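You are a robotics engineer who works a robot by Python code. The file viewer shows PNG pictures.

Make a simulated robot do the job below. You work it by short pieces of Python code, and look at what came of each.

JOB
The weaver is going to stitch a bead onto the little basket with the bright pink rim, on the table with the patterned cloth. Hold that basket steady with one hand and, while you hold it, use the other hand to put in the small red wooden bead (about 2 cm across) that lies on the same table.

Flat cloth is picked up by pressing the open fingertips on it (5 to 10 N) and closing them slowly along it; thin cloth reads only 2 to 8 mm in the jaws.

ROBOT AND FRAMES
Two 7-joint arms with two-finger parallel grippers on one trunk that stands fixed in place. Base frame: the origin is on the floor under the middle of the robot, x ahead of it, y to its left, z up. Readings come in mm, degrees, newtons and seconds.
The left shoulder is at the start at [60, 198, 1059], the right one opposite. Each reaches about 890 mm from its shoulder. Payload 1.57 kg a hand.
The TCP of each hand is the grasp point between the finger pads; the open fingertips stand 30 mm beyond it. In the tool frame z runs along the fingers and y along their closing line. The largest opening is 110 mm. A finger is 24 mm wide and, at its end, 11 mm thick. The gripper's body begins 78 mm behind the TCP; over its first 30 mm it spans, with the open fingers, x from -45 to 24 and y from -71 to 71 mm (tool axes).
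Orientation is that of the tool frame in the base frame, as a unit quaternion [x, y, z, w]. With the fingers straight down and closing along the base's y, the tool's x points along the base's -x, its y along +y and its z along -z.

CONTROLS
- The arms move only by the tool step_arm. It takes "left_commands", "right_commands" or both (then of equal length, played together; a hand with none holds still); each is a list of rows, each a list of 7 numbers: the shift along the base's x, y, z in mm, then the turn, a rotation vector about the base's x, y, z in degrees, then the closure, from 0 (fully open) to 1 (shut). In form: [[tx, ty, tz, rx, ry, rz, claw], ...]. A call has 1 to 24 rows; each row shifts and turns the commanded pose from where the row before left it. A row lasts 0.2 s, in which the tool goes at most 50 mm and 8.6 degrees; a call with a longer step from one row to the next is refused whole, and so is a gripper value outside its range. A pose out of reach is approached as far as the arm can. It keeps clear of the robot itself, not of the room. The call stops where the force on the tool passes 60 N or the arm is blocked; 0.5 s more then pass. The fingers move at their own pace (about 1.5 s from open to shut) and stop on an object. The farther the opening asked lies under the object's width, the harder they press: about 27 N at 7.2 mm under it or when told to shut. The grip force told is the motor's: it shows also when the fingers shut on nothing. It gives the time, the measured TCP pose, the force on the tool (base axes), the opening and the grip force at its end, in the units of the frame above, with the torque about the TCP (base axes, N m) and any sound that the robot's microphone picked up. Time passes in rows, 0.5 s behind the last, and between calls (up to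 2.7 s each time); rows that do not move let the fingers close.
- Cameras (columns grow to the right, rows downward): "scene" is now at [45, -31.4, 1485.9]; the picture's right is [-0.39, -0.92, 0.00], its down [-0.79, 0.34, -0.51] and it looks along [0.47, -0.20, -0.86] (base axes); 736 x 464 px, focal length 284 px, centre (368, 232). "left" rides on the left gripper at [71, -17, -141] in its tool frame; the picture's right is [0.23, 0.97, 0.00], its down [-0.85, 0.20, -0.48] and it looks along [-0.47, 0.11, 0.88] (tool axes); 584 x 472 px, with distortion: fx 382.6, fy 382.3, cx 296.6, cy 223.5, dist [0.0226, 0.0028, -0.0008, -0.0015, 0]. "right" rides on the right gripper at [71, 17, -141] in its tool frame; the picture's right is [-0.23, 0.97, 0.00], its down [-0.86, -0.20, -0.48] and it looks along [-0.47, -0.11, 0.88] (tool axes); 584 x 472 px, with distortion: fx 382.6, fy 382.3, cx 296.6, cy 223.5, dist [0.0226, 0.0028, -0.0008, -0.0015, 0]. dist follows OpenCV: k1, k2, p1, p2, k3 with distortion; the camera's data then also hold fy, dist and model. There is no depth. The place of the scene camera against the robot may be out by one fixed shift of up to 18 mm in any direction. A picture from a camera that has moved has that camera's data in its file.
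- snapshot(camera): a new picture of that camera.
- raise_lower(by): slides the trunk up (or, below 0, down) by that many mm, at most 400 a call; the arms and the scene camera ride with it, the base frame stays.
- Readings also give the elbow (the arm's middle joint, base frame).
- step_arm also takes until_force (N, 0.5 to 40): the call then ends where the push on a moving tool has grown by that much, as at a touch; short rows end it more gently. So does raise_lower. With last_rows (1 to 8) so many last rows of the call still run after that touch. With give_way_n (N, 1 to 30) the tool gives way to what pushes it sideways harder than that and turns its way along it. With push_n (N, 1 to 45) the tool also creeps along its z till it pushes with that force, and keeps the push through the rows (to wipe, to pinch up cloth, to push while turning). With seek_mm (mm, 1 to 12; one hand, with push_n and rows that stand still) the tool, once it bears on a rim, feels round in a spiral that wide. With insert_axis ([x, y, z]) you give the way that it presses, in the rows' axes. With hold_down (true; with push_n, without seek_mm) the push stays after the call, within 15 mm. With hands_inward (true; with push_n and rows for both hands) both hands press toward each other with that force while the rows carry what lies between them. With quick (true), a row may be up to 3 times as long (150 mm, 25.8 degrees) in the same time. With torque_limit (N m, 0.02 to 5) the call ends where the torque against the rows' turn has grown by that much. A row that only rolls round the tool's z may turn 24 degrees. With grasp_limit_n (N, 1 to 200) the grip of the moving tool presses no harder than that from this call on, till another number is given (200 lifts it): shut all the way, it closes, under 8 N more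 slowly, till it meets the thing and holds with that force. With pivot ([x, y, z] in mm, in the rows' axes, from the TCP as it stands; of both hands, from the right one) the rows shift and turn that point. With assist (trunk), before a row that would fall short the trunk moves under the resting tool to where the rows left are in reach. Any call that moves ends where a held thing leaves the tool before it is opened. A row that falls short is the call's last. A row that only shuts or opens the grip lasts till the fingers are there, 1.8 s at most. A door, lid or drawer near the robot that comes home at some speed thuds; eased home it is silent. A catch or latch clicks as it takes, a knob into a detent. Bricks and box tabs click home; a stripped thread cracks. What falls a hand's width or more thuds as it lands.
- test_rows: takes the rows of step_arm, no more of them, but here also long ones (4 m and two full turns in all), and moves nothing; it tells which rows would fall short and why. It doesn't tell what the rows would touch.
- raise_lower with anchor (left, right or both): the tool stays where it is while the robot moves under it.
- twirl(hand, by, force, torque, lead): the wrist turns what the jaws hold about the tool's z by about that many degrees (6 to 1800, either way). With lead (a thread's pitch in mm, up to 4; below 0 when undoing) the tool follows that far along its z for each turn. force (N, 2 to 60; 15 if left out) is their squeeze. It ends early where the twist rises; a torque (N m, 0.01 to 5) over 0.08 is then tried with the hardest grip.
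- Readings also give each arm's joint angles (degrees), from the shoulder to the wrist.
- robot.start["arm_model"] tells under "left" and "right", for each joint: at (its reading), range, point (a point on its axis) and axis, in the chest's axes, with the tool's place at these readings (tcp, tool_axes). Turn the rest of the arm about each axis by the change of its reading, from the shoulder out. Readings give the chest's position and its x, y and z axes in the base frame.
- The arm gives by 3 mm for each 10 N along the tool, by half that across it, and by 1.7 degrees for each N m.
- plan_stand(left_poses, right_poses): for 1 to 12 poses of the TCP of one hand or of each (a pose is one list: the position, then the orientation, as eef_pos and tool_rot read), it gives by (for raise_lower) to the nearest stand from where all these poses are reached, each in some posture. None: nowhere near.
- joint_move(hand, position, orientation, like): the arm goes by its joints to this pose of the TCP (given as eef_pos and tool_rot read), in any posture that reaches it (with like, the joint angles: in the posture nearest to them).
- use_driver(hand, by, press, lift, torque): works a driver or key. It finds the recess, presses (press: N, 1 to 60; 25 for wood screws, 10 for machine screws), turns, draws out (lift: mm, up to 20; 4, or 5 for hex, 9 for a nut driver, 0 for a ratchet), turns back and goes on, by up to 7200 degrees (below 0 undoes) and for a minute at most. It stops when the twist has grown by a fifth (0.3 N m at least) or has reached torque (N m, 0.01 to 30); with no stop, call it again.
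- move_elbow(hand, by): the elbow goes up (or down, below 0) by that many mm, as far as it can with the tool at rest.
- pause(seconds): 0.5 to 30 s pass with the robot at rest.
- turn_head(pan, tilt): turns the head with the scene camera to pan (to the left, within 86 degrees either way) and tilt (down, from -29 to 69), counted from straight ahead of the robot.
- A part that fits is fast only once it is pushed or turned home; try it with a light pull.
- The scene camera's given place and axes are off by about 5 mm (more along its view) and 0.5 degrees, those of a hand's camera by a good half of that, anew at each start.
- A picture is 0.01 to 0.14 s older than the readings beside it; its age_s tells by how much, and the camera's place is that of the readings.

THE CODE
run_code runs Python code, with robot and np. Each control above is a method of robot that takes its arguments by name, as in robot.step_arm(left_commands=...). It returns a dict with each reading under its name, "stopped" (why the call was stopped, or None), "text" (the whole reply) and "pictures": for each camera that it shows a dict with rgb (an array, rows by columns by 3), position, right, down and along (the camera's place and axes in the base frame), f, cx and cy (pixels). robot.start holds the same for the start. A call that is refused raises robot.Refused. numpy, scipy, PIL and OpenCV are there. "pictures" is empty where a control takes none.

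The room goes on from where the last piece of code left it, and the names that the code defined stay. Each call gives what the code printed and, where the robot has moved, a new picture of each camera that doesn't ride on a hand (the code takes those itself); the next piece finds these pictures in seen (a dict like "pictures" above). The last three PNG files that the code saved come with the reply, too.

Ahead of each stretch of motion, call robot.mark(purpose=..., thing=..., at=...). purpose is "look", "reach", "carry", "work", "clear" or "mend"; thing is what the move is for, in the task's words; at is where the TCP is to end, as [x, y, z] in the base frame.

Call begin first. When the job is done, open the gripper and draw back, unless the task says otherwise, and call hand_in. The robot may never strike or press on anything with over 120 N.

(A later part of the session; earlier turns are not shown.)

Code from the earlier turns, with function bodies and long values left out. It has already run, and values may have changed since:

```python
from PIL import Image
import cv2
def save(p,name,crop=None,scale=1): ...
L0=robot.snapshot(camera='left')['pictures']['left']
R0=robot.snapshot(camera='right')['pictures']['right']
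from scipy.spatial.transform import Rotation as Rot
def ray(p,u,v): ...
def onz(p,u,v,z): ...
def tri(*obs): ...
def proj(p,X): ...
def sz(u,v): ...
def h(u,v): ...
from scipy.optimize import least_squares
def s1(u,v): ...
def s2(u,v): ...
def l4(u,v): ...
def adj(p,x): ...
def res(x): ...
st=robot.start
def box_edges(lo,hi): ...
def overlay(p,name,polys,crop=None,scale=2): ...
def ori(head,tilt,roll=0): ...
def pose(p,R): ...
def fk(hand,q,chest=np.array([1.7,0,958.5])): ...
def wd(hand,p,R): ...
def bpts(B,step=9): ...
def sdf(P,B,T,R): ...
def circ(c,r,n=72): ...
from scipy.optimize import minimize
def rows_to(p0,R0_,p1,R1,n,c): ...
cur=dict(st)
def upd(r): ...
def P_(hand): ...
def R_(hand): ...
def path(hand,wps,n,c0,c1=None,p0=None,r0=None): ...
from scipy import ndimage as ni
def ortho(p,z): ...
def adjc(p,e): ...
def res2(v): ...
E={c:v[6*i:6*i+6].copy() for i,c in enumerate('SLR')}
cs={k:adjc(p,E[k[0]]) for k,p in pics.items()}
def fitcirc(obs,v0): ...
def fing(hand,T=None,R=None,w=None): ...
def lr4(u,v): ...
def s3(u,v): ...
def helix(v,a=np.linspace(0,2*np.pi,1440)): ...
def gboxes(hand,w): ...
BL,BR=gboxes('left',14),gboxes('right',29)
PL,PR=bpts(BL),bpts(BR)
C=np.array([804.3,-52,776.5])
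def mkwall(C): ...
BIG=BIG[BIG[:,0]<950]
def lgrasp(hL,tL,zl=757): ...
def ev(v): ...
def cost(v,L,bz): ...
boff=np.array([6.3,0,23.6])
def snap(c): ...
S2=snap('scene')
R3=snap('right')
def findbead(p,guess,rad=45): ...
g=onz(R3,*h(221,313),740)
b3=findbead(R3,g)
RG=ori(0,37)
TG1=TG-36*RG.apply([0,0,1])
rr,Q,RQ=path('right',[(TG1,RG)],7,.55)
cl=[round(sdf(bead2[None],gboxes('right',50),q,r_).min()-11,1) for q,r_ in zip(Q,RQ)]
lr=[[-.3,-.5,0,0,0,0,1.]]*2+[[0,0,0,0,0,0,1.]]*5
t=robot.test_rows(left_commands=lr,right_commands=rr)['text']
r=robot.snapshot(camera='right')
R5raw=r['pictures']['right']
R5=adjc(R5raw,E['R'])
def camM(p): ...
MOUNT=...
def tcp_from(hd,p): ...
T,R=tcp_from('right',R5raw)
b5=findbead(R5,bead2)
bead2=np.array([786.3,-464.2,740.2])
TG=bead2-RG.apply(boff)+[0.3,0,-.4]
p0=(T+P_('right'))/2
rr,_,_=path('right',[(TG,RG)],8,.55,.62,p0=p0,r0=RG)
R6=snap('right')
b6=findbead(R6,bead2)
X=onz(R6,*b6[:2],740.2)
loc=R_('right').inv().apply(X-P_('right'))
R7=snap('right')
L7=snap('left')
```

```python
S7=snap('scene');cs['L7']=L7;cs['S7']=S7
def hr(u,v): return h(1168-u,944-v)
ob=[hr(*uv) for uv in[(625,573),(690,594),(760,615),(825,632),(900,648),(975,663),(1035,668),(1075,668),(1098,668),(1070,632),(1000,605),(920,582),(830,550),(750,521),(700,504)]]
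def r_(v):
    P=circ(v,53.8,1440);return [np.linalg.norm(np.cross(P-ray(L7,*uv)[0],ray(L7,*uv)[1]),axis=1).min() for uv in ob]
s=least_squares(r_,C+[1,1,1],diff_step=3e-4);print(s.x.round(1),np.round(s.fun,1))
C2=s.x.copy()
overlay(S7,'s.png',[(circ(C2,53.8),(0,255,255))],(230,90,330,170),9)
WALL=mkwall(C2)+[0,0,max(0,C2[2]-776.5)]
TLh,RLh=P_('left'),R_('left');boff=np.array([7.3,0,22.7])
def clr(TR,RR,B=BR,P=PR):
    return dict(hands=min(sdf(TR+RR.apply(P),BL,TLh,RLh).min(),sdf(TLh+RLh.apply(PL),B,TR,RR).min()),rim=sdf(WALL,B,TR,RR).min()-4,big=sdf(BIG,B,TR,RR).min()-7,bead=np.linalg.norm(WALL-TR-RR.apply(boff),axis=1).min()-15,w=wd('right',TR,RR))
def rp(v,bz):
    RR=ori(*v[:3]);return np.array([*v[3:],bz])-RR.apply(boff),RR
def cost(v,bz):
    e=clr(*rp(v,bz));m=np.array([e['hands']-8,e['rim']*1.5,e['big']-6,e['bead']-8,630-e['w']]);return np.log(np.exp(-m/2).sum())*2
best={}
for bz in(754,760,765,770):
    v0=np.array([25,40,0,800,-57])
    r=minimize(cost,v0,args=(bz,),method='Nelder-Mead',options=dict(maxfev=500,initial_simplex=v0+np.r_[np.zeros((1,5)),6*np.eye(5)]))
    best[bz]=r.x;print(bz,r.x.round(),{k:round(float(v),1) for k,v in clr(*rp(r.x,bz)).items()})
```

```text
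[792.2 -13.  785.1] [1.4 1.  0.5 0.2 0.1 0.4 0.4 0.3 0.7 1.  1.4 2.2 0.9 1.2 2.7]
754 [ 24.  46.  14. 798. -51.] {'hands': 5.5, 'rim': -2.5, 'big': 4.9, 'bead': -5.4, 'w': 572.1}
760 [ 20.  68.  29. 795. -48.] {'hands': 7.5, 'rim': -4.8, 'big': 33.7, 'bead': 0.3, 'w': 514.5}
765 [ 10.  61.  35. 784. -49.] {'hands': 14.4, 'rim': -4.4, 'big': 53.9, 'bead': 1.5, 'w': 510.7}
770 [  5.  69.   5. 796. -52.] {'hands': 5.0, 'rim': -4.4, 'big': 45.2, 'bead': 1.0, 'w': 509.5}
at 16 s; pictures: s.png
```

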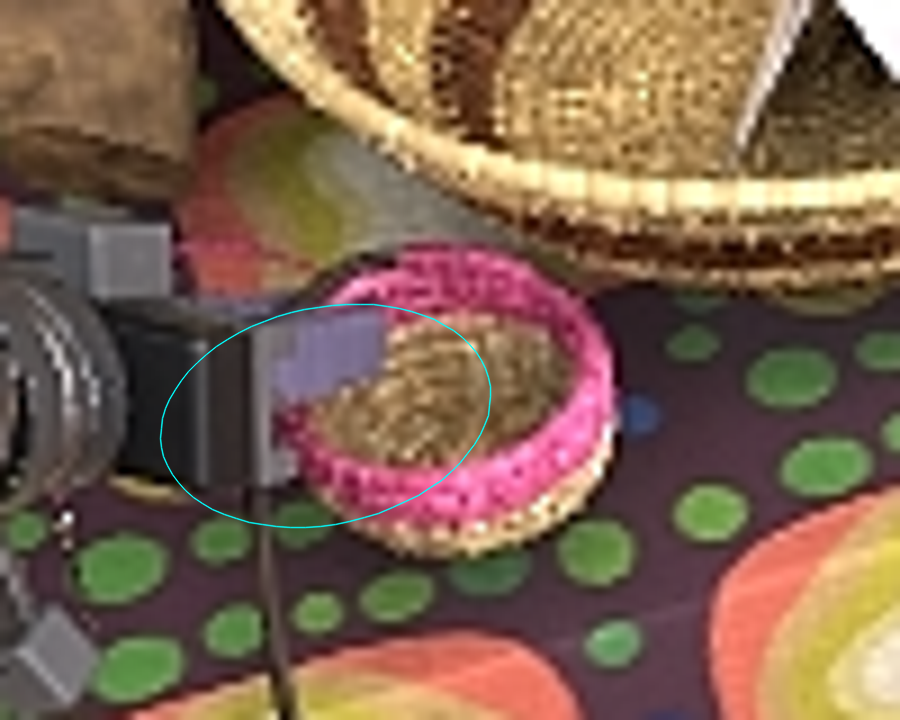

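```python
def s9(u,v): return (230+u/9-.5,90+v/9-.5)
obS=[s9(*uv) for uv in[(305,440),(350,470),(420,482),(500,468),(565,430),(595,380),(575,318),(520,272),(455,255)]]
def r_(v):
    P=circ(v,53.8,1440);f=lambda p,uv:np.linalg.norm(np.cross(P-ray(p,*uv)[0],ray(p,*uv)[1]),axis=1).min()
    return [f(L7,uv) for uv in ob]+[f(S7,uv) for uv in obS]
s=minimize(lambda v:np.sum(np.square(r_(v))),C,method='Nelder-Mead',options=dict(initial_simplex=C+np.r_[np.zeros((1,3)),2*np.eye(3)]));print(s.x.round(1),np.round(r_(s.x),1))
C2=s.x.copy()
overlay(S7,'s.png',[(circ(C2,53.8),(0,255,255))],(230,90,330,170),9)
overlay(L7,'l.png',[(circ(C2,53.8),(0,255,255))]);Image.open('l.png').rotate(180).save('l.png')
WALL=mkwall(C2)+[0,0,max(0,C2[2]-776.5)]
for bz in(754,760,765,770):
    v0=np.array([25,40,0,803,-55])
    r=minimize(cost,v0,args=(bz,),method='Nelder-Mead',options=dict(maxfev=500,initial_simplex=v0+np.r_[np.zeros((1,5)),6*np.eye(5)]))
    best[bz]=r.x;print(bz,r.x.round(),{k:round(float(v),1) for k,v in clr(*rp(r.x,bz)).items()})
```

```text
[804.6 -52.3 779.7] [1.3 1.1 1.2 1.2 1.1 1.3 0.8 0.5 0.7 0.7 0.8 1.3 0.8 3.9 6.  2.1 0.7 0.3
 1.  1.4 0.4 3.2 0.4 3.4]
754 [ 25.  47.  -4. 805. -52.] {'hands': 7.5, 'rim': -0.6, 'big': 5.9, 'bead': 4.6, 'w': 576.8}
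760 [ 26.  44.  -1. 797. -56.] {'hands': 10.3, 'rim': 1.8, 'big': 10.8, 'bead': 7.9, 'w': 577.1}
765 [ 23.  43. -11. 799. -64.] {'hands': 13.4, 'rim': 3.6, 'big': 12.8, 'bead': 13.0, 'w': 578.2}
770 [ 30.  40.   3. 789. -59.] {'hands': 14.8, 'rim': 4.3, 'big': 14.0, 'bead': 18.6, 'w': 589.2}
at 16 s; pictures: s.png, l.png
```

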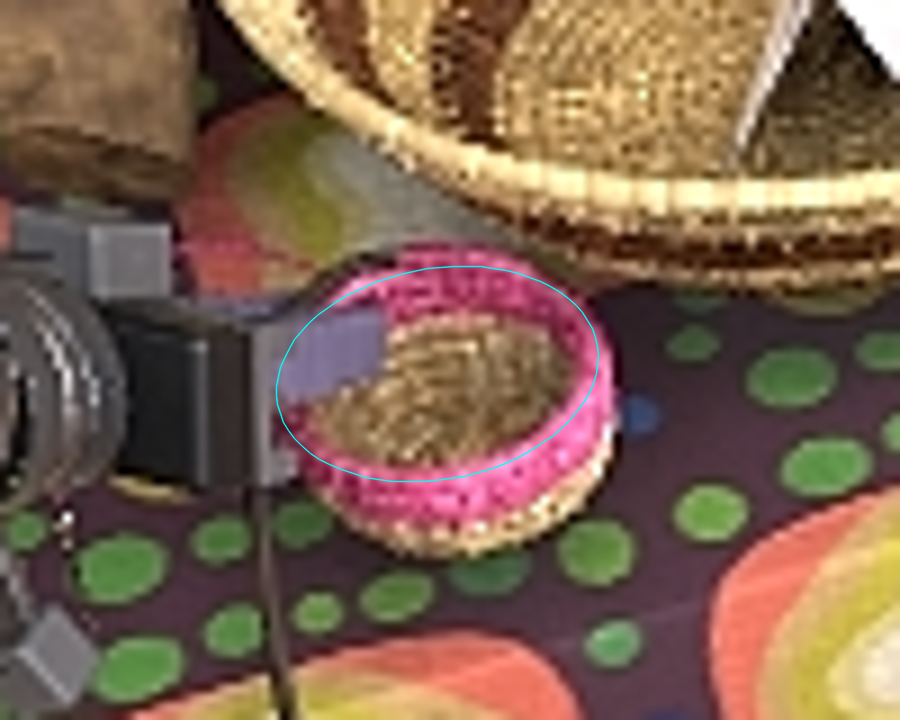

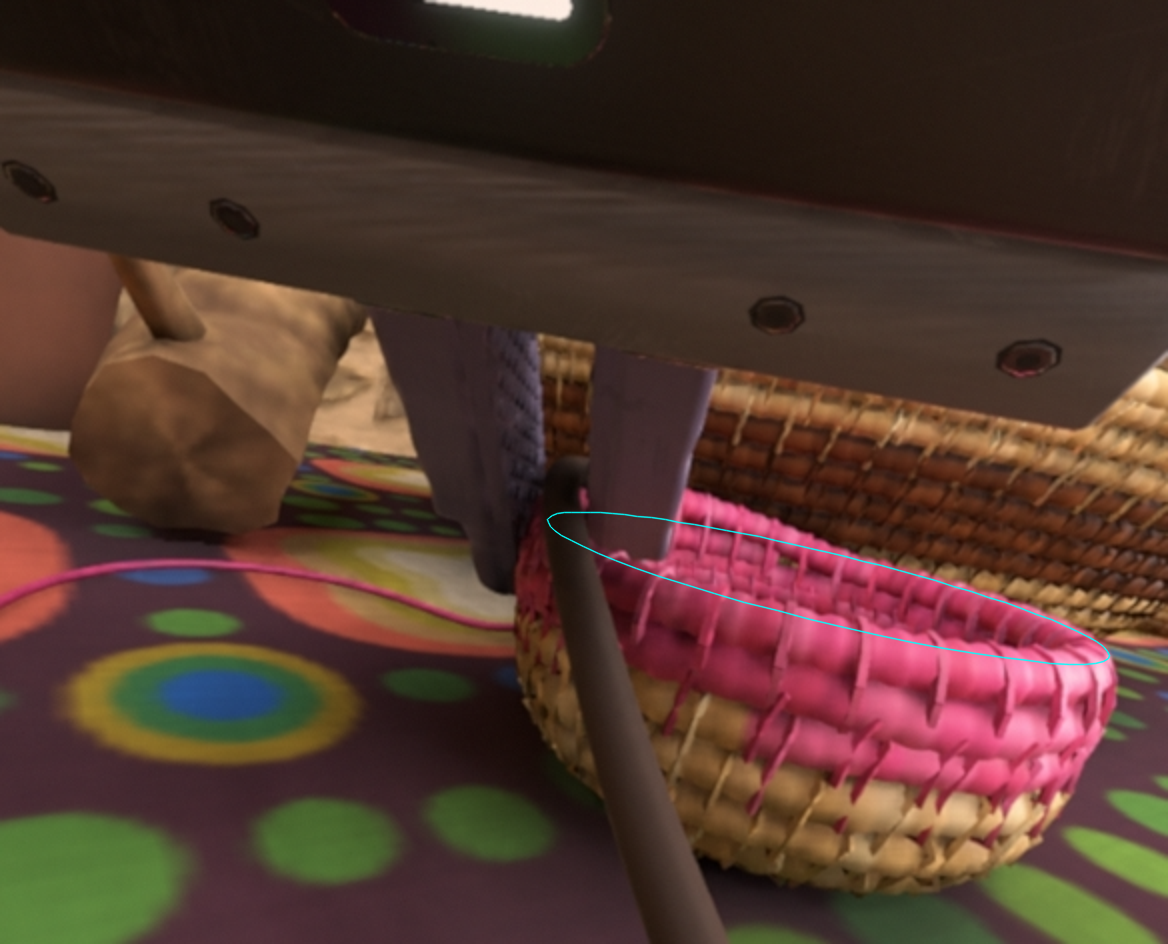

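```python
C2=np.array([808,-52,777.5]);WALL=mkwall(C2)+[0,0,1]
TF,RF=rp([26,43,-2,802,-58],765);print(TF.round(1),{k:round(float(v),1) for k,v in clr(TF,RF).items()})
TP=TF-30*RF.apply([0,0,1])+[0,0,22]
BRc=gboxes('right',21);PRc=bpts(BRc)
wps=[(P_('right')+[-18,6,38],ori(1,38)),([715,-340,845],ori(7,40)),([708,-210,850],ori(16,42)),([738,-115,845],ori(23,43)),(TP,RF)]
rr,Q,RQ=path('right',wps,20,1.)
_,Qd,RQd=path('right',wps,60,1.)
cl=[clr(q,r_,BRc,PRc) for q,r_ in zip(Qd,RQd)];mn={k:round(min(c[k] for c in cl),1) for k in cl[0]};print(mn,max(np.linalg.norm(r[:3]) for r in rr))
t=robot.test_rows(right_commands=rr+rows_to(TP,RF,TF,RF,4,1.))['text'];print(t)
if 'every row is in reach' in t and min(mn.values())>10:
    robot.mark(purpose='carry',thing='small red wooden bead',at=[float(v) for v in TF])
    upd(robot.step_arm(right_commands=rr))
    R8,L8,S8=snap('right'),snap('left'),snap('scene')
    def model(hd,B,T,R,col): return [([T+R.apply(a),T+R.apply(b)],col) for lo,hi in B[:7] for a,b in box_edges(lo,hi)]
    overlay(R8,'r.png',[(circ(C2,53.8),(0,255,255))]);Image.open('r.png').rotate(180).save('r.png')
    overlay(L8,'l.png',[(circ(C2,53.8),(0,255,255))]+fing('right'));Image.open('l.png').rotate(180).save('l.png')
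    overlay(S8,'s.png',model('left',BL,P_('left'),R_('left'),(0,255,0))+model('right',BRc,P_('right'),R_('right'),(255,255,0)),(210,70,350,180),8)
```

```text
[792.8 -62.2 786.6] {'hands': 5.6, 'rim': 6.0, 'big': 7.9, 'bead': 15.0, 'w': 586.4}
{'hands': np.float64(24.6), 'rim': np.float64(23.8), 'big': np.float64(5.7), 'bead': np.float64(22.6), 'w': np.float64(501.7)} 33.86930161459938
every row is in reach
at 16 s; pictures: scene
```

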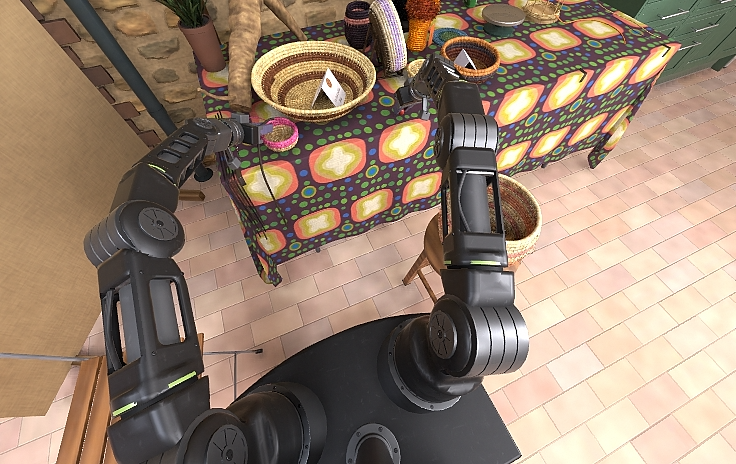

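```python
v0=np.array([26,43,-2,799,-58])
r=minimize(cost,v0,args=(765,),method='Nelder-Mead',options=dict(maxfev=600,initial_simplex=v0+np.r_[np.zeros((1,5)),4*np.eye(5)]))
vF=r.x;TF,RF=rp(vF,765);print(vF.round(1),TF.round(1),{k:round(float(v),1) for k,v in clr(TF,RF).items()})
TP=TF-30*RF.apply([0,0,1])+[0,0,22]
wps=[(P_('right')+[-20,6,38],ori(1,38)),([700,-345,845],ori(7,40)),([690,-215,850],ori(16,42)),([724,-112,845],ori(23,43)),(TP,RF)]
rr,Q,RQ=path('right',wps,20,1.)
_,Qd,RQd=path('right',wps,60,1.)
cl=[clr(q,r_,BRc,PRc) for q,r_ in zip(Qd,RQd)];mn={k:round(min(c[k] for c in cl),1) for k in cl[0]};print(mn,max(np.linalg.norm(r[:3]) for r in rr))
t=robot.test_rows(right_commands=rr+rows_to(TP,RF,TF,RF,4,1.))['text'];print(t)
def model(hd,B,T,R,col): return [([T+R.apply(a),T+R.apply(b)],col) for lo,hi in B[:7] for a,b in box_edges(lo,hi)]
if 'every row is in reach' in t and min(mn.values())>12:
    robot.mark(purpose='carry',thing='small red wooden bead',at=[float(v) for v in TF])
    upd(robot.step_arm(right_commands=rr))
    R8,L8,S8=snap('right'),snap('left'),snap('scene')
    overlay(R8,'r.png',[(circ(C2,53.8),(0,255,255))]);Image.open('r.png').rotate(180).save('r.png')
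    overlay(L8,'l.png',[(circ(C2,53.8),(0,255,255))]+fing('right'));Image.open('l.png').rotate(180).save('l.png')
    overlay(S8,'s.png',model('left',BL,P_('left'),R_('left'),(0,255,0))+model('right',BRc,P_('right'),R_('right'),(255,255,0)),(210,70,350,180),8)
```

```text
[ 28.5  41.6   1.6 793.2 -58.2] [784.8 -62.9 786.8] {'hands': 12.1, 'rim': 2.6, 'big': 11.0, 'bead': 15.6, 'w': 585.4}
{'hands': np.float64(27.5), 'rim': np.float64(22.0), 'big': np.float64(15.1), 'bead': np.float64(20.7), 'w': np.float64(484.6)} 34.34438114686278
every row is in reach
time: 20.9
left_eef_pos: [832.7, -9.3, 783.6]
left_tool_rot: [0.316, 0.82, -0.174, 0.444]
left_force: [-0.1, -0.6, 0.5]
left_torque: [-0.02, 0.1, 0.04]
left_opening: 13.0
left_grip_force: 7.8
left_joint angles: [-2.4, 71.1, 7.9, 44.5, 26.8, 25.6, -67.9]
left_elbow: [362.0, 205.0, 1007.8]
right_eef_pos: [767.4, -71.6, 831.0]
right_tool_rot: [-0.218, 0.909, 0.094, 0.344]
right_force: [0.4, 0.2, 0.1]
right_torque: [0.0, 0.02, 0.0]
right_opening: 21.0
right_grip_force: 9.8
right_joint angles: [-14.2, 48.7, -11.8, 69.8, 13.3, 26.5, -34.2]
right_elbow: [307.6, -207.8, 1124.8]
right joints allow a turn about the tool's z of: [230.0, -180.0]
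trunk travel left (down, up): [-387.0, 203.0]
chest position: [3.6, -0.2, 939.4]
chest axes: [[1.0, 0.0, -0.0029], [0.0, 1.0, 0.0001], [0.0029, -0.0001, 1.0]]
head pan, tilt: [-23.0, 59.1]
at 21 s; pictures: scene, r.png, l.png, s.png
```

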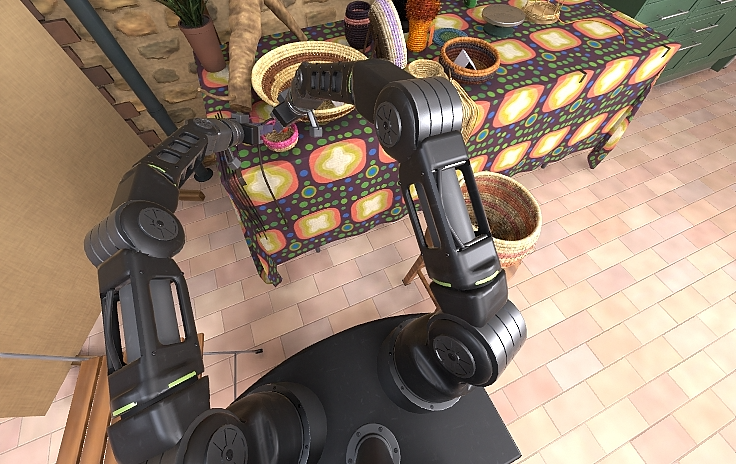

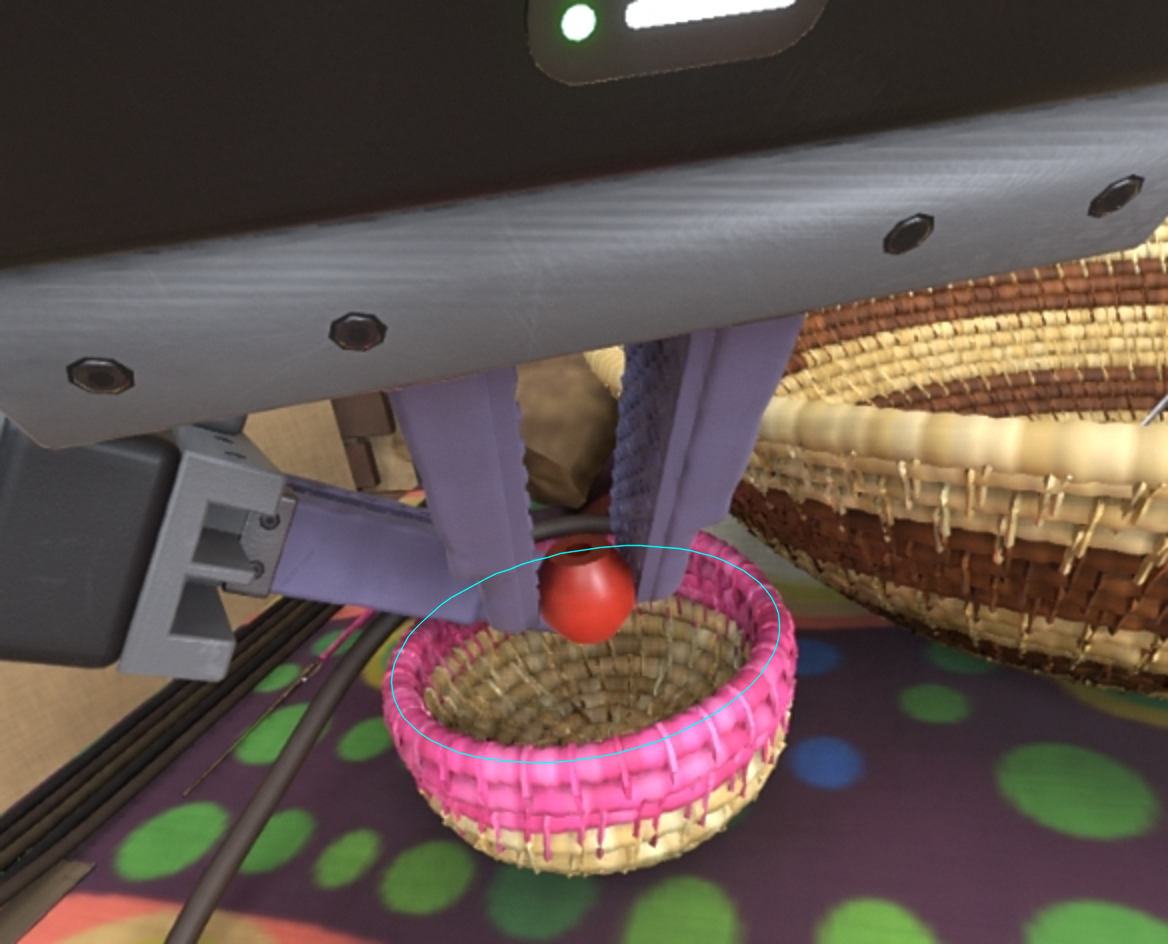

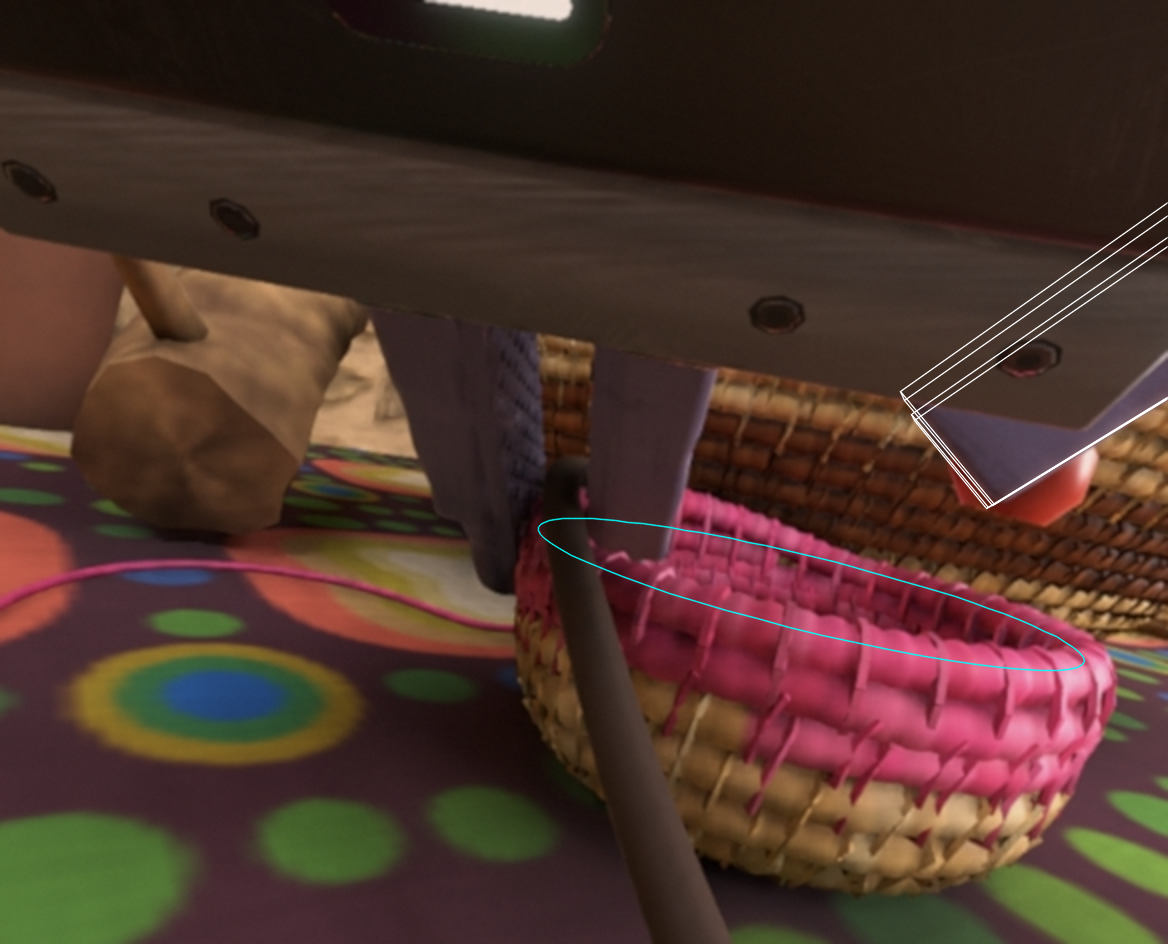

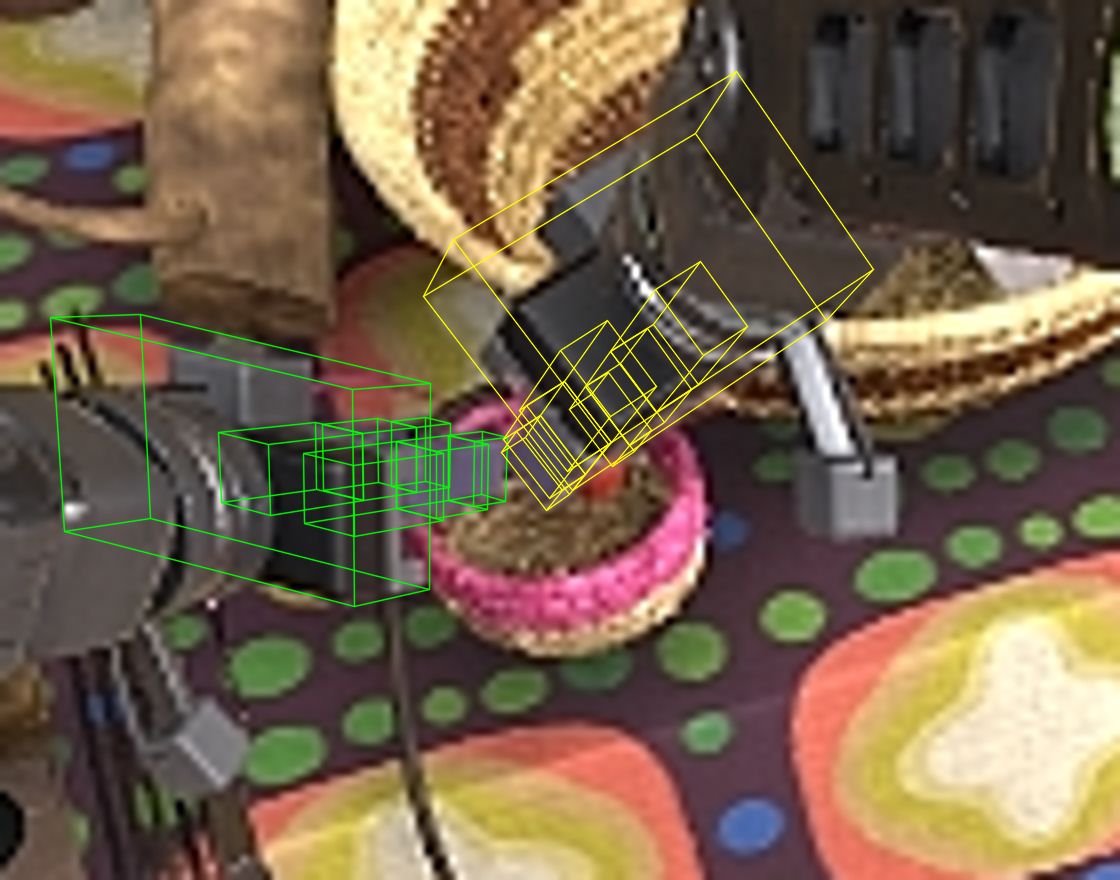

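```python
obR=[hr(*uv) for uv in[(398,690),(425,735),(490,757),(570,760),(650,745),(720,712),(765,670),(780,625),(755,580)]]
def r_(v):
    P=circ(v,53.8,1440);f=lambda p,uv:np.linalg.norm(np.cross(P-ray(p,*uv)[0],ray(p,*uv)[1]),axis=1).min()
    return [f(L8,uv) for uv in ob[:11]]+[f(R8,uv) for uv in obR]
s=minimize(lambda v:np.sum(np.square(r_(v))),C2,method='Nelder-Mead',options=dict(initial_simplex=C2+np.r_[np.zeros((1,3)),2*np.eye(3)]));print(s.x.round(1),np.round(r_(s.x),1))
C3=s.x;WALL=mkwall(C3)+[0,0,C3[2]-776.5]
def gb2(hand,w):
    B=gboxes(hand,w);a=lambda *x:np.array(x,float)
    return B[:6]+[(a(-24,-57,-128),a(24,57,-78)),(a(-47,-32,-128),a(-24,32,-78))]+B[7:]
BL,BR=gb2('left',13),gb2('right',28);PL,PR=bpts(BL),bpts(BR)
def cost(v,bz):
    e=clr(*rp(v,bz),BR,PR);m=np.array([e['hands']-6,e['rim']*1.5,e['big']-6,630-e['w']]);return np.log(np.exp(-m/1.5).sum())*1.5+.01*np.abs(v[:3]-vF[:3]).sum()
for bz in(751,755,760):
    v0=np.array([28,38,0,800,-57])
    r=minimize(cost,v0,args=(bz,),method='Nelder-Mead',options=dict(maxfev=600,initial_simplex=v0+np.r_[np.zeros((1,5)),4*np.eye(5)]))
    best[bz]=r.x;print(bz,r.x.round(1),{k:round(float(v),1) for k,v in clr(*rp(r.x,bz),BR,PR).items()})
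    print(robot.test_rows(right_commands=path('right',[rp(r.x,bz)],8,1.)[0])['text'])
def model(hd,B,T,R,col): return [([T+R.apply(a),T+R.apply(b)],col) for lo,hi in B[6:8] for a,b in box_edges(lo,hi)]
overlay(S8,'s.png',model('left',BL,P_('left'),R_('left'),(0,255,0))+model('right',BR,P_('right'),R_('right'),(255,255,0)),(210,70,350,180),8)
overlay(R8,'r.png',[(circ(C3,53.8),(0,255,255)),(BIG[(BIG[:,1]>-220)],(0,255,0))]+model('left',BL,P_('left'),R_('left'),(0,255,0)));Image.open('r.png').rotate(180).save('r.png')
```

```text
[807.  -52.9 778.4] [0.3 0.1 0.2 0.3 0.2 0.4 0.2 0.1 1.1 1.  0.6 1.4 0.3 0.6 0.4 0.  0.1 0.4
 0.7 0.9]
751 [ 20.4  41.8   1.4 801.2 -53. ] {'hands': 8.3, 'rim': 1.0, 'big': 9.0, 'bead': 0.7, 'w': 585.2}
every row is in reach
755 [ 21.1  40.2   1.2 798.9 -54.6] {'hands': 9.7, 'rim': 2.5, 'big': 10.9, 'bead': 4.2, 'w': 589.1}
every row is in reach
760 [ 24.   33.2   2.8 793.5 -57.1] {'hands': 12.5, 'rim': 4.6, 'big': 12.4, 'bead': 9.5, 'w': 612.4}
every row is in reach
at 21 s; pictures: scene, s.png, r.png
```

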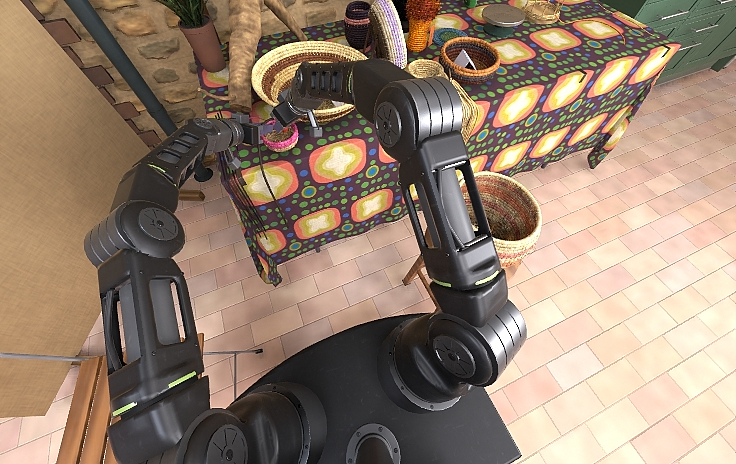

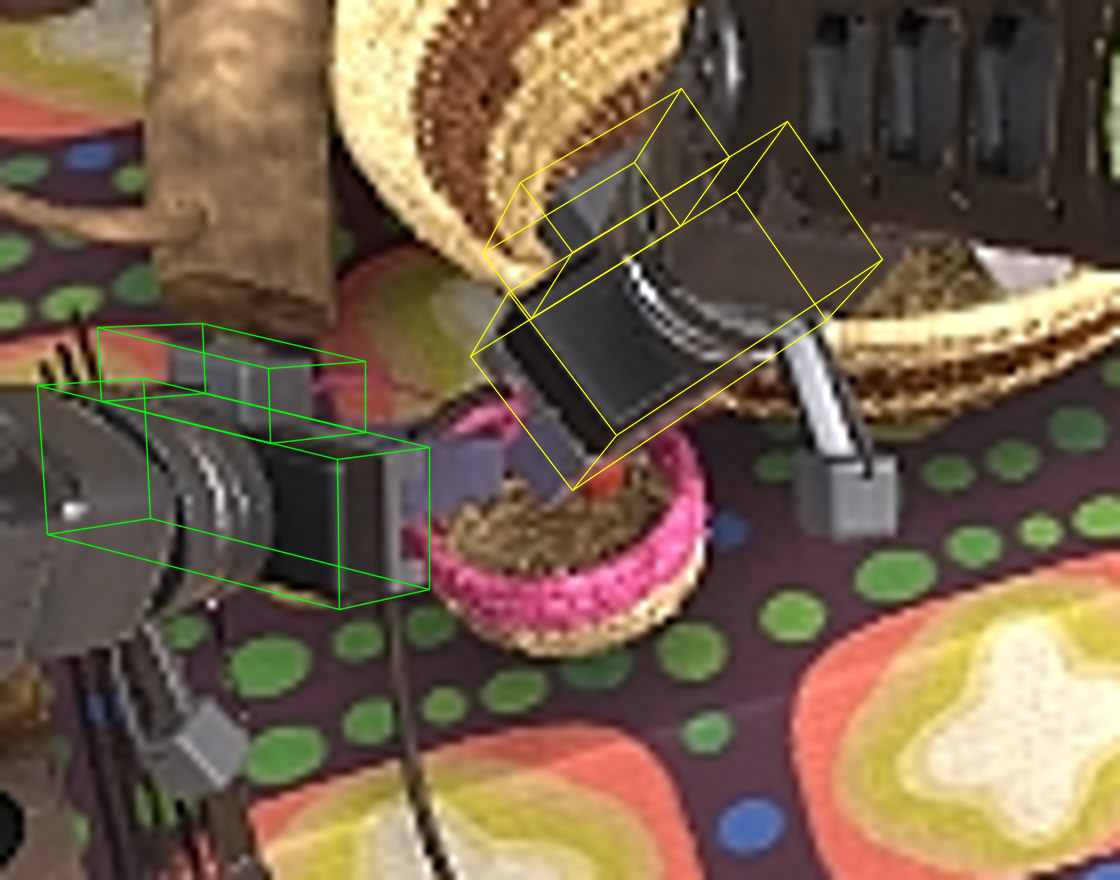

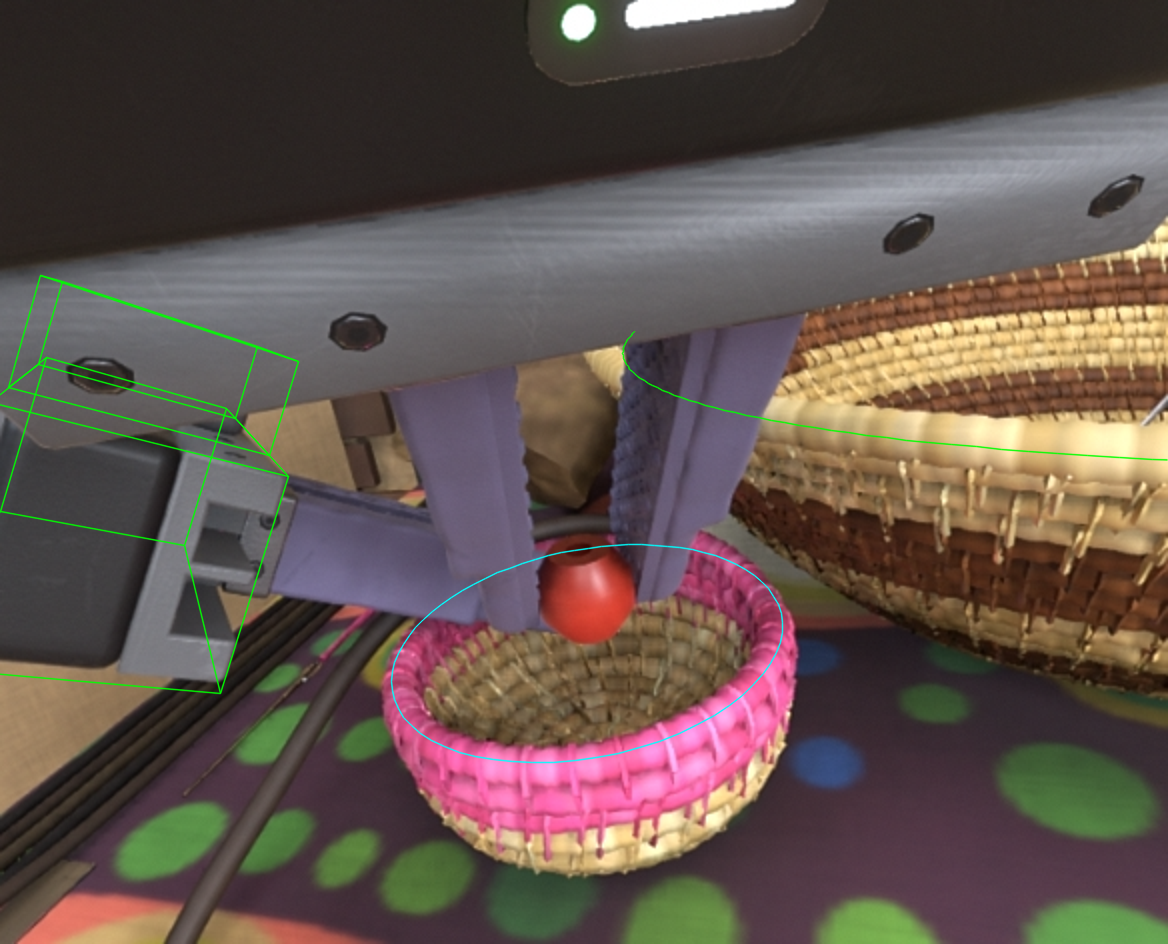

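```python
TF,RF=rp([21.5,39.5,1,799.3,-54.7],755)
rr,Q,RQ=path('right',[(TF,RF)],10,1.,p0=TP,r0=ori(*vF[:3]))
cl=[clr(q,r_,BR,PR) for q,r_ in zip(Q,RQ)];mn={k:round(min(c[k] for c in cl),1) for k in cl[0]};print(mn)
if mn['hands']>7 and mn['rim']>2 and mn['big']>7:
    robot.mark(purpose='carry',thing='small red wooden bead',at=[float(v) for v in TF])
    upd(robot.step_arm(right_commands=rr,until_force=3));print(TF)
    R9,L9=snap('right'),snap('left')
    save(R9,'r.png',None,2);Image.open('r.png').rotate(180).save('r.png')
    save(L9,'l.png',None,2);Image.open('l.png').rotate(180).save('l.png')
```

```text
{'hands': np.float64(8.6), 'rim': np.float64(3.1), 'big': np.float64(10.1), 'bead': np.float64(4.2), 'w': np.float64(571.1)}
time: 23.9
left_eef_pos: [832.7, -9.3, 783.6]
left_tool_rot: [0.315, 0.82, -0.173, 0.445]
left_force: [-0.4, -0.6, 1.2]
left_torque: [-0.02, 0.06, -0.04]
left_opening: 12.9
left_grip_force: 8.3
left_joint angles: [-2.4, 71.1, 8.0, 44.5, 26.8, 25.5, -67.9]
left_elbow: [363.2, 205.9, 1010.0]
right_eef_pos: [788.7, -59.2, 777.1]
right_tool_rot: [-0.169, 0.925, 0.066, 0.334]
right_force: [0.5, 0.5, -0.6]
right_torque: [0.01, 0.03, 0.0]
right_opening: 21.0
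right_grip_force: 10.5
right_joint angles: [-18.1, 59.4, -18.2, 62.0, 12.8, 24.5, -23.8]
right_elbow: [330.0, -170.5, 1083.8]
right joints allow a turn about the tool's z of: [220.0, -180.0]
trunk travel left (down, up): [-387.0, 203.0]
chest position: [3.8, 0.1, 938.4]
chest axes: [[1.0, 0.0, -0.0029], [0.0, 1.0, 0.0], [0.0029, 0.0, 1.0]]
head pan, tilt: [-23.0, 59.1]
[791.15252982 -58.04630438 777.15854184]
at 24 s; pictures: scene, r.png, l.png
```

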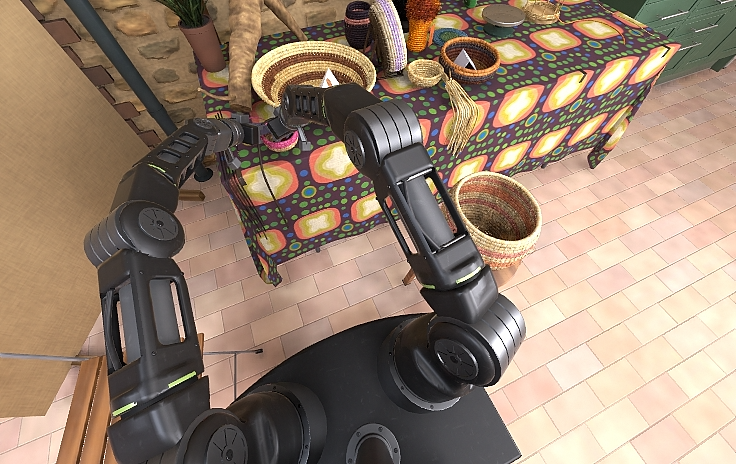

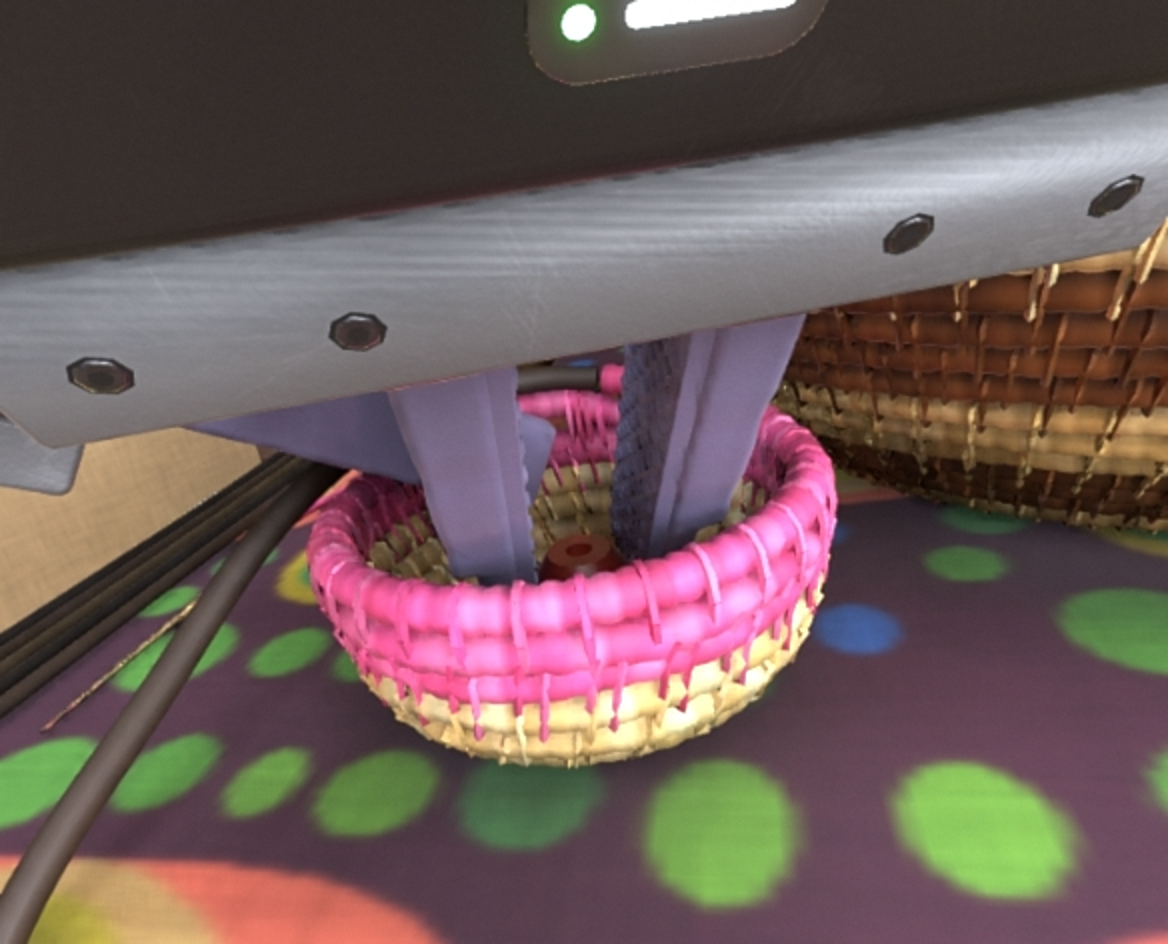

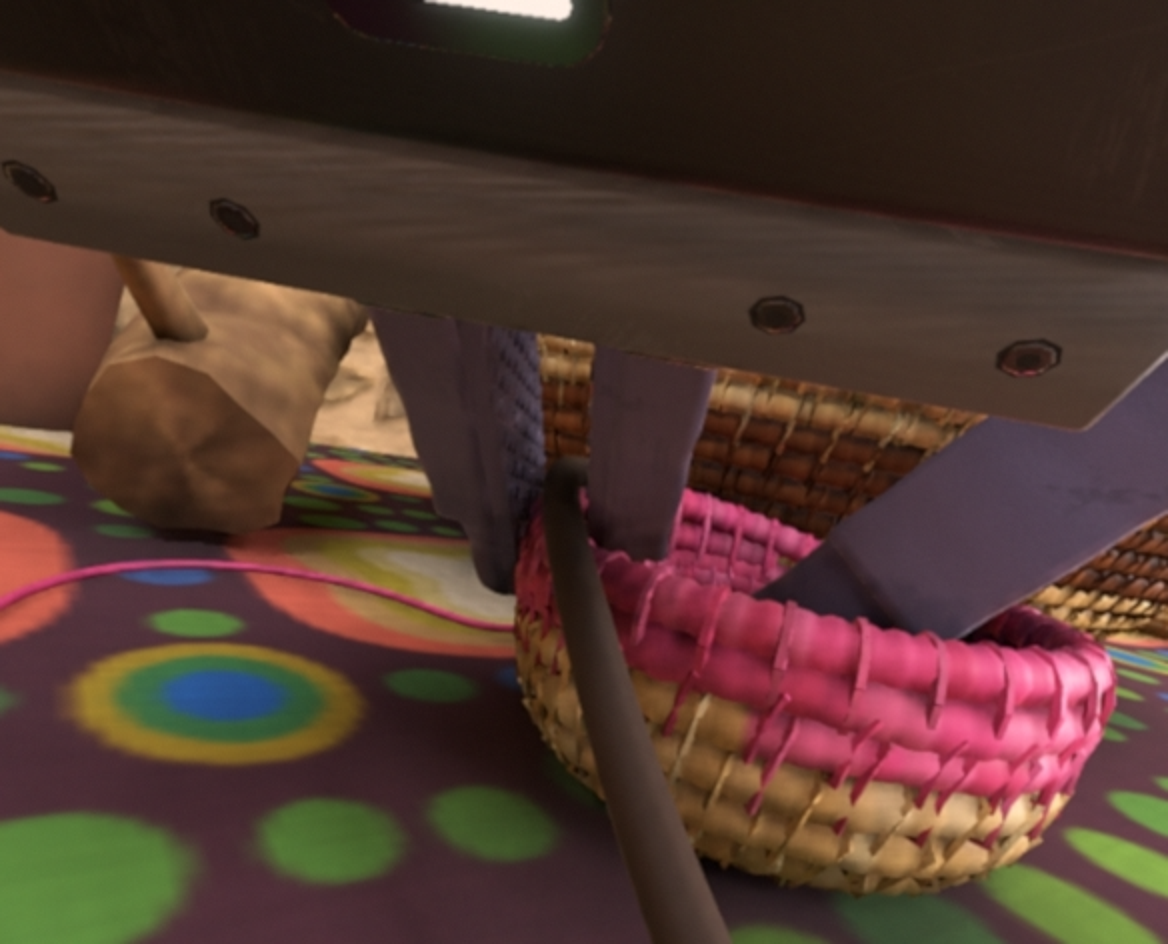

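```python
TE=np.array([665,-190,905.]);RE=ori(22,42)
robot.mark(purpose='clear',thing='small red wooden bead',at=[float(v) for v in TE])
c=1-29/110
upd(robot.step_arm(right_commands=[[0,0,0,0,0,0,c]]*2))
if cur['right_opening']>25 and not cur['stopped']:
    p=P_('right')
    rr,Q,RQ=path('right',[(p+[-22,-13,55],RF),(TE,RE)],13,c)
    cl=[clr(q,r_,BR,PR) for q,r_ in zip(Q,RQ)];print([{k:round(float(v)) for k,v in c_.items()} for c_ in cl])
    for i,cc in zip(range(8,13),(.6,.45,.3,.15,0.)): rr[i][6]=cc
    upd(robot.step_arm(right_commands=rr))
R10=snap('right');save(R10,'r.png',None,2);Image.open('r.png').rotate(180).save('r.png')
save(snap('scene'),'s.png',(210,70,350,180),8)
```

```text
time: 24.7
left_eef_pos: [832.7, -9.3, 783.6]
left_tool_rot: [0.315, 0.82, -0.173, 0.445]
left_force: [-0.2, 0.4, 0.9]
left_mean force: [-0.1, -0.02, 0.99]
left_torque: [-0.04, 0.04, -0.02]
left_opening: 12.9
left_grip_force: 8.2
left_joint angles: [-2.4, 71.1, 7.9, 44.5, 26.8, 25.6, -67.9]
left_elbow: [363.2, 205.9, 1010.0]
right_eef_pos: [790.0, -59.1, 776.8]
right_tool_rot: [-0.169, 0.925, 0.066, 0.334]
right_force: [-1.0, 0.7, 0.8]
right_mean force: [0.08, -0.16, -0.16]
right_torque: [0.03, 0.01, 0.04]
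right_opening: 29.0
right_grip_force: 0.0
right_joint angles: [-18.0, 59.6, -18.2, 61.5, 12.8, 24.8, -23.7]
right_elbow: [331.3, -168.6, 1084.3]
right joints allow a turn about the tool's z of: [220.0, -180.0]
trunk travel left (down, up): [-387.0, 203.0]
chest position: [3.7, 0.1, 938.4]
chest axes: [[1.0, 0.0, -0.0029], [0.0, 1.0, -0.0001], [0.0029, 0.0001, 1.0]]
head pan, tilt: [-23.0, 59.1]
[{'hands': 11, 'rim': 2, 'big': 10, 'bead': 4, 'w': 590}, {'hands': 8, 'rim': 4, 'big': 16, 'bead': 12, 'w': 588}, {'hands': 11, 'rim': 8, 'big': 16, 'bead': 23, 'w': 585}, {'hands': 16, 'rim': 15, 'big': 15, 'bead': 18, 'w': 580}, {'hands': 25, 'rim': 19, 'big': 12, 'bead': 21, 'w': 574}, {'hands': 29, 'rim': 30, 'big': 14, 'bead': 29, 'w': 564}, {'hands': 41, 'rim': 45, 'big': 15, 'bead': 43, 'w': 553}, {'hands': 54, 'rim': 62, 'big': 24, 'bead': 61, 'w': 540}, {'hands': 75, 'rim': 81, 'big': 34, 'bead': 80, 'w': 527}, {'hands': 97, 'rim': 100, 'big': 44, 'bead': 100, 'w': 514}, {'hands': 120, 'rim': 118, 'big': 54, 'bead': 119, 'w': 502}, {'hands': 139, 'rim': 133, 'big': 62, 'bead': 135, 'w': 491}, {'hands': 154, 'rim': 145, 'big': 68, 'bead': 148, 'w': 483}, {'hands': 163, 'rim': 152, 'big': 72, 'bead': 156, 'w': 479}]
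time: 27.7
left_eef_pos: [832.9, -9.2, 783.6]
left_tool_rot: [0.315, 0.82, -0.172, 0.446]
left_force: [0.0, 1.0, 0.3]
left_torque: [0.01, 0.09, -0.02]
left_opening: 12.9
left_grip_force: 8.6
left_joint angles: [-2.4, 71.2, 7.9, 44.1, 26.7, 25.8, -67.8]
left_elbow: [364.6, 205.4, 1008.7]
right_eef_pos: [665.3, -188.6, 907.0]
right_tool_rot: [-0.176, 0.917, 0.067, 0.35]
right_force: [-0.2, 0.4, -0.1]
right_torque: [-0.04, -0.03, 0.01]
right_opening: 110.1
right_grip_force: 0.1
right_joint angles: [-17.1, 20.6, -20.2, 97.4, 12.5, 25.1, -37.7]
right_elbow: [199.6, -265.2, 1207.4]
right joints allow a turn about the tool's z of: [250.0, -190.0]
trunk travel left (down, up): [-387.0, 203.0]
chest position: [2.9, -0.6, 938.4]
chest axes: [[1.0, 0.0, -0.0024], [0.0, 1.0, 0.0004], [0.0024, -0.0004, 1.0]]
head pan, tilt: [-23.0, 59.1]
at 28 s; pictures: scene, r.png, s.png
```

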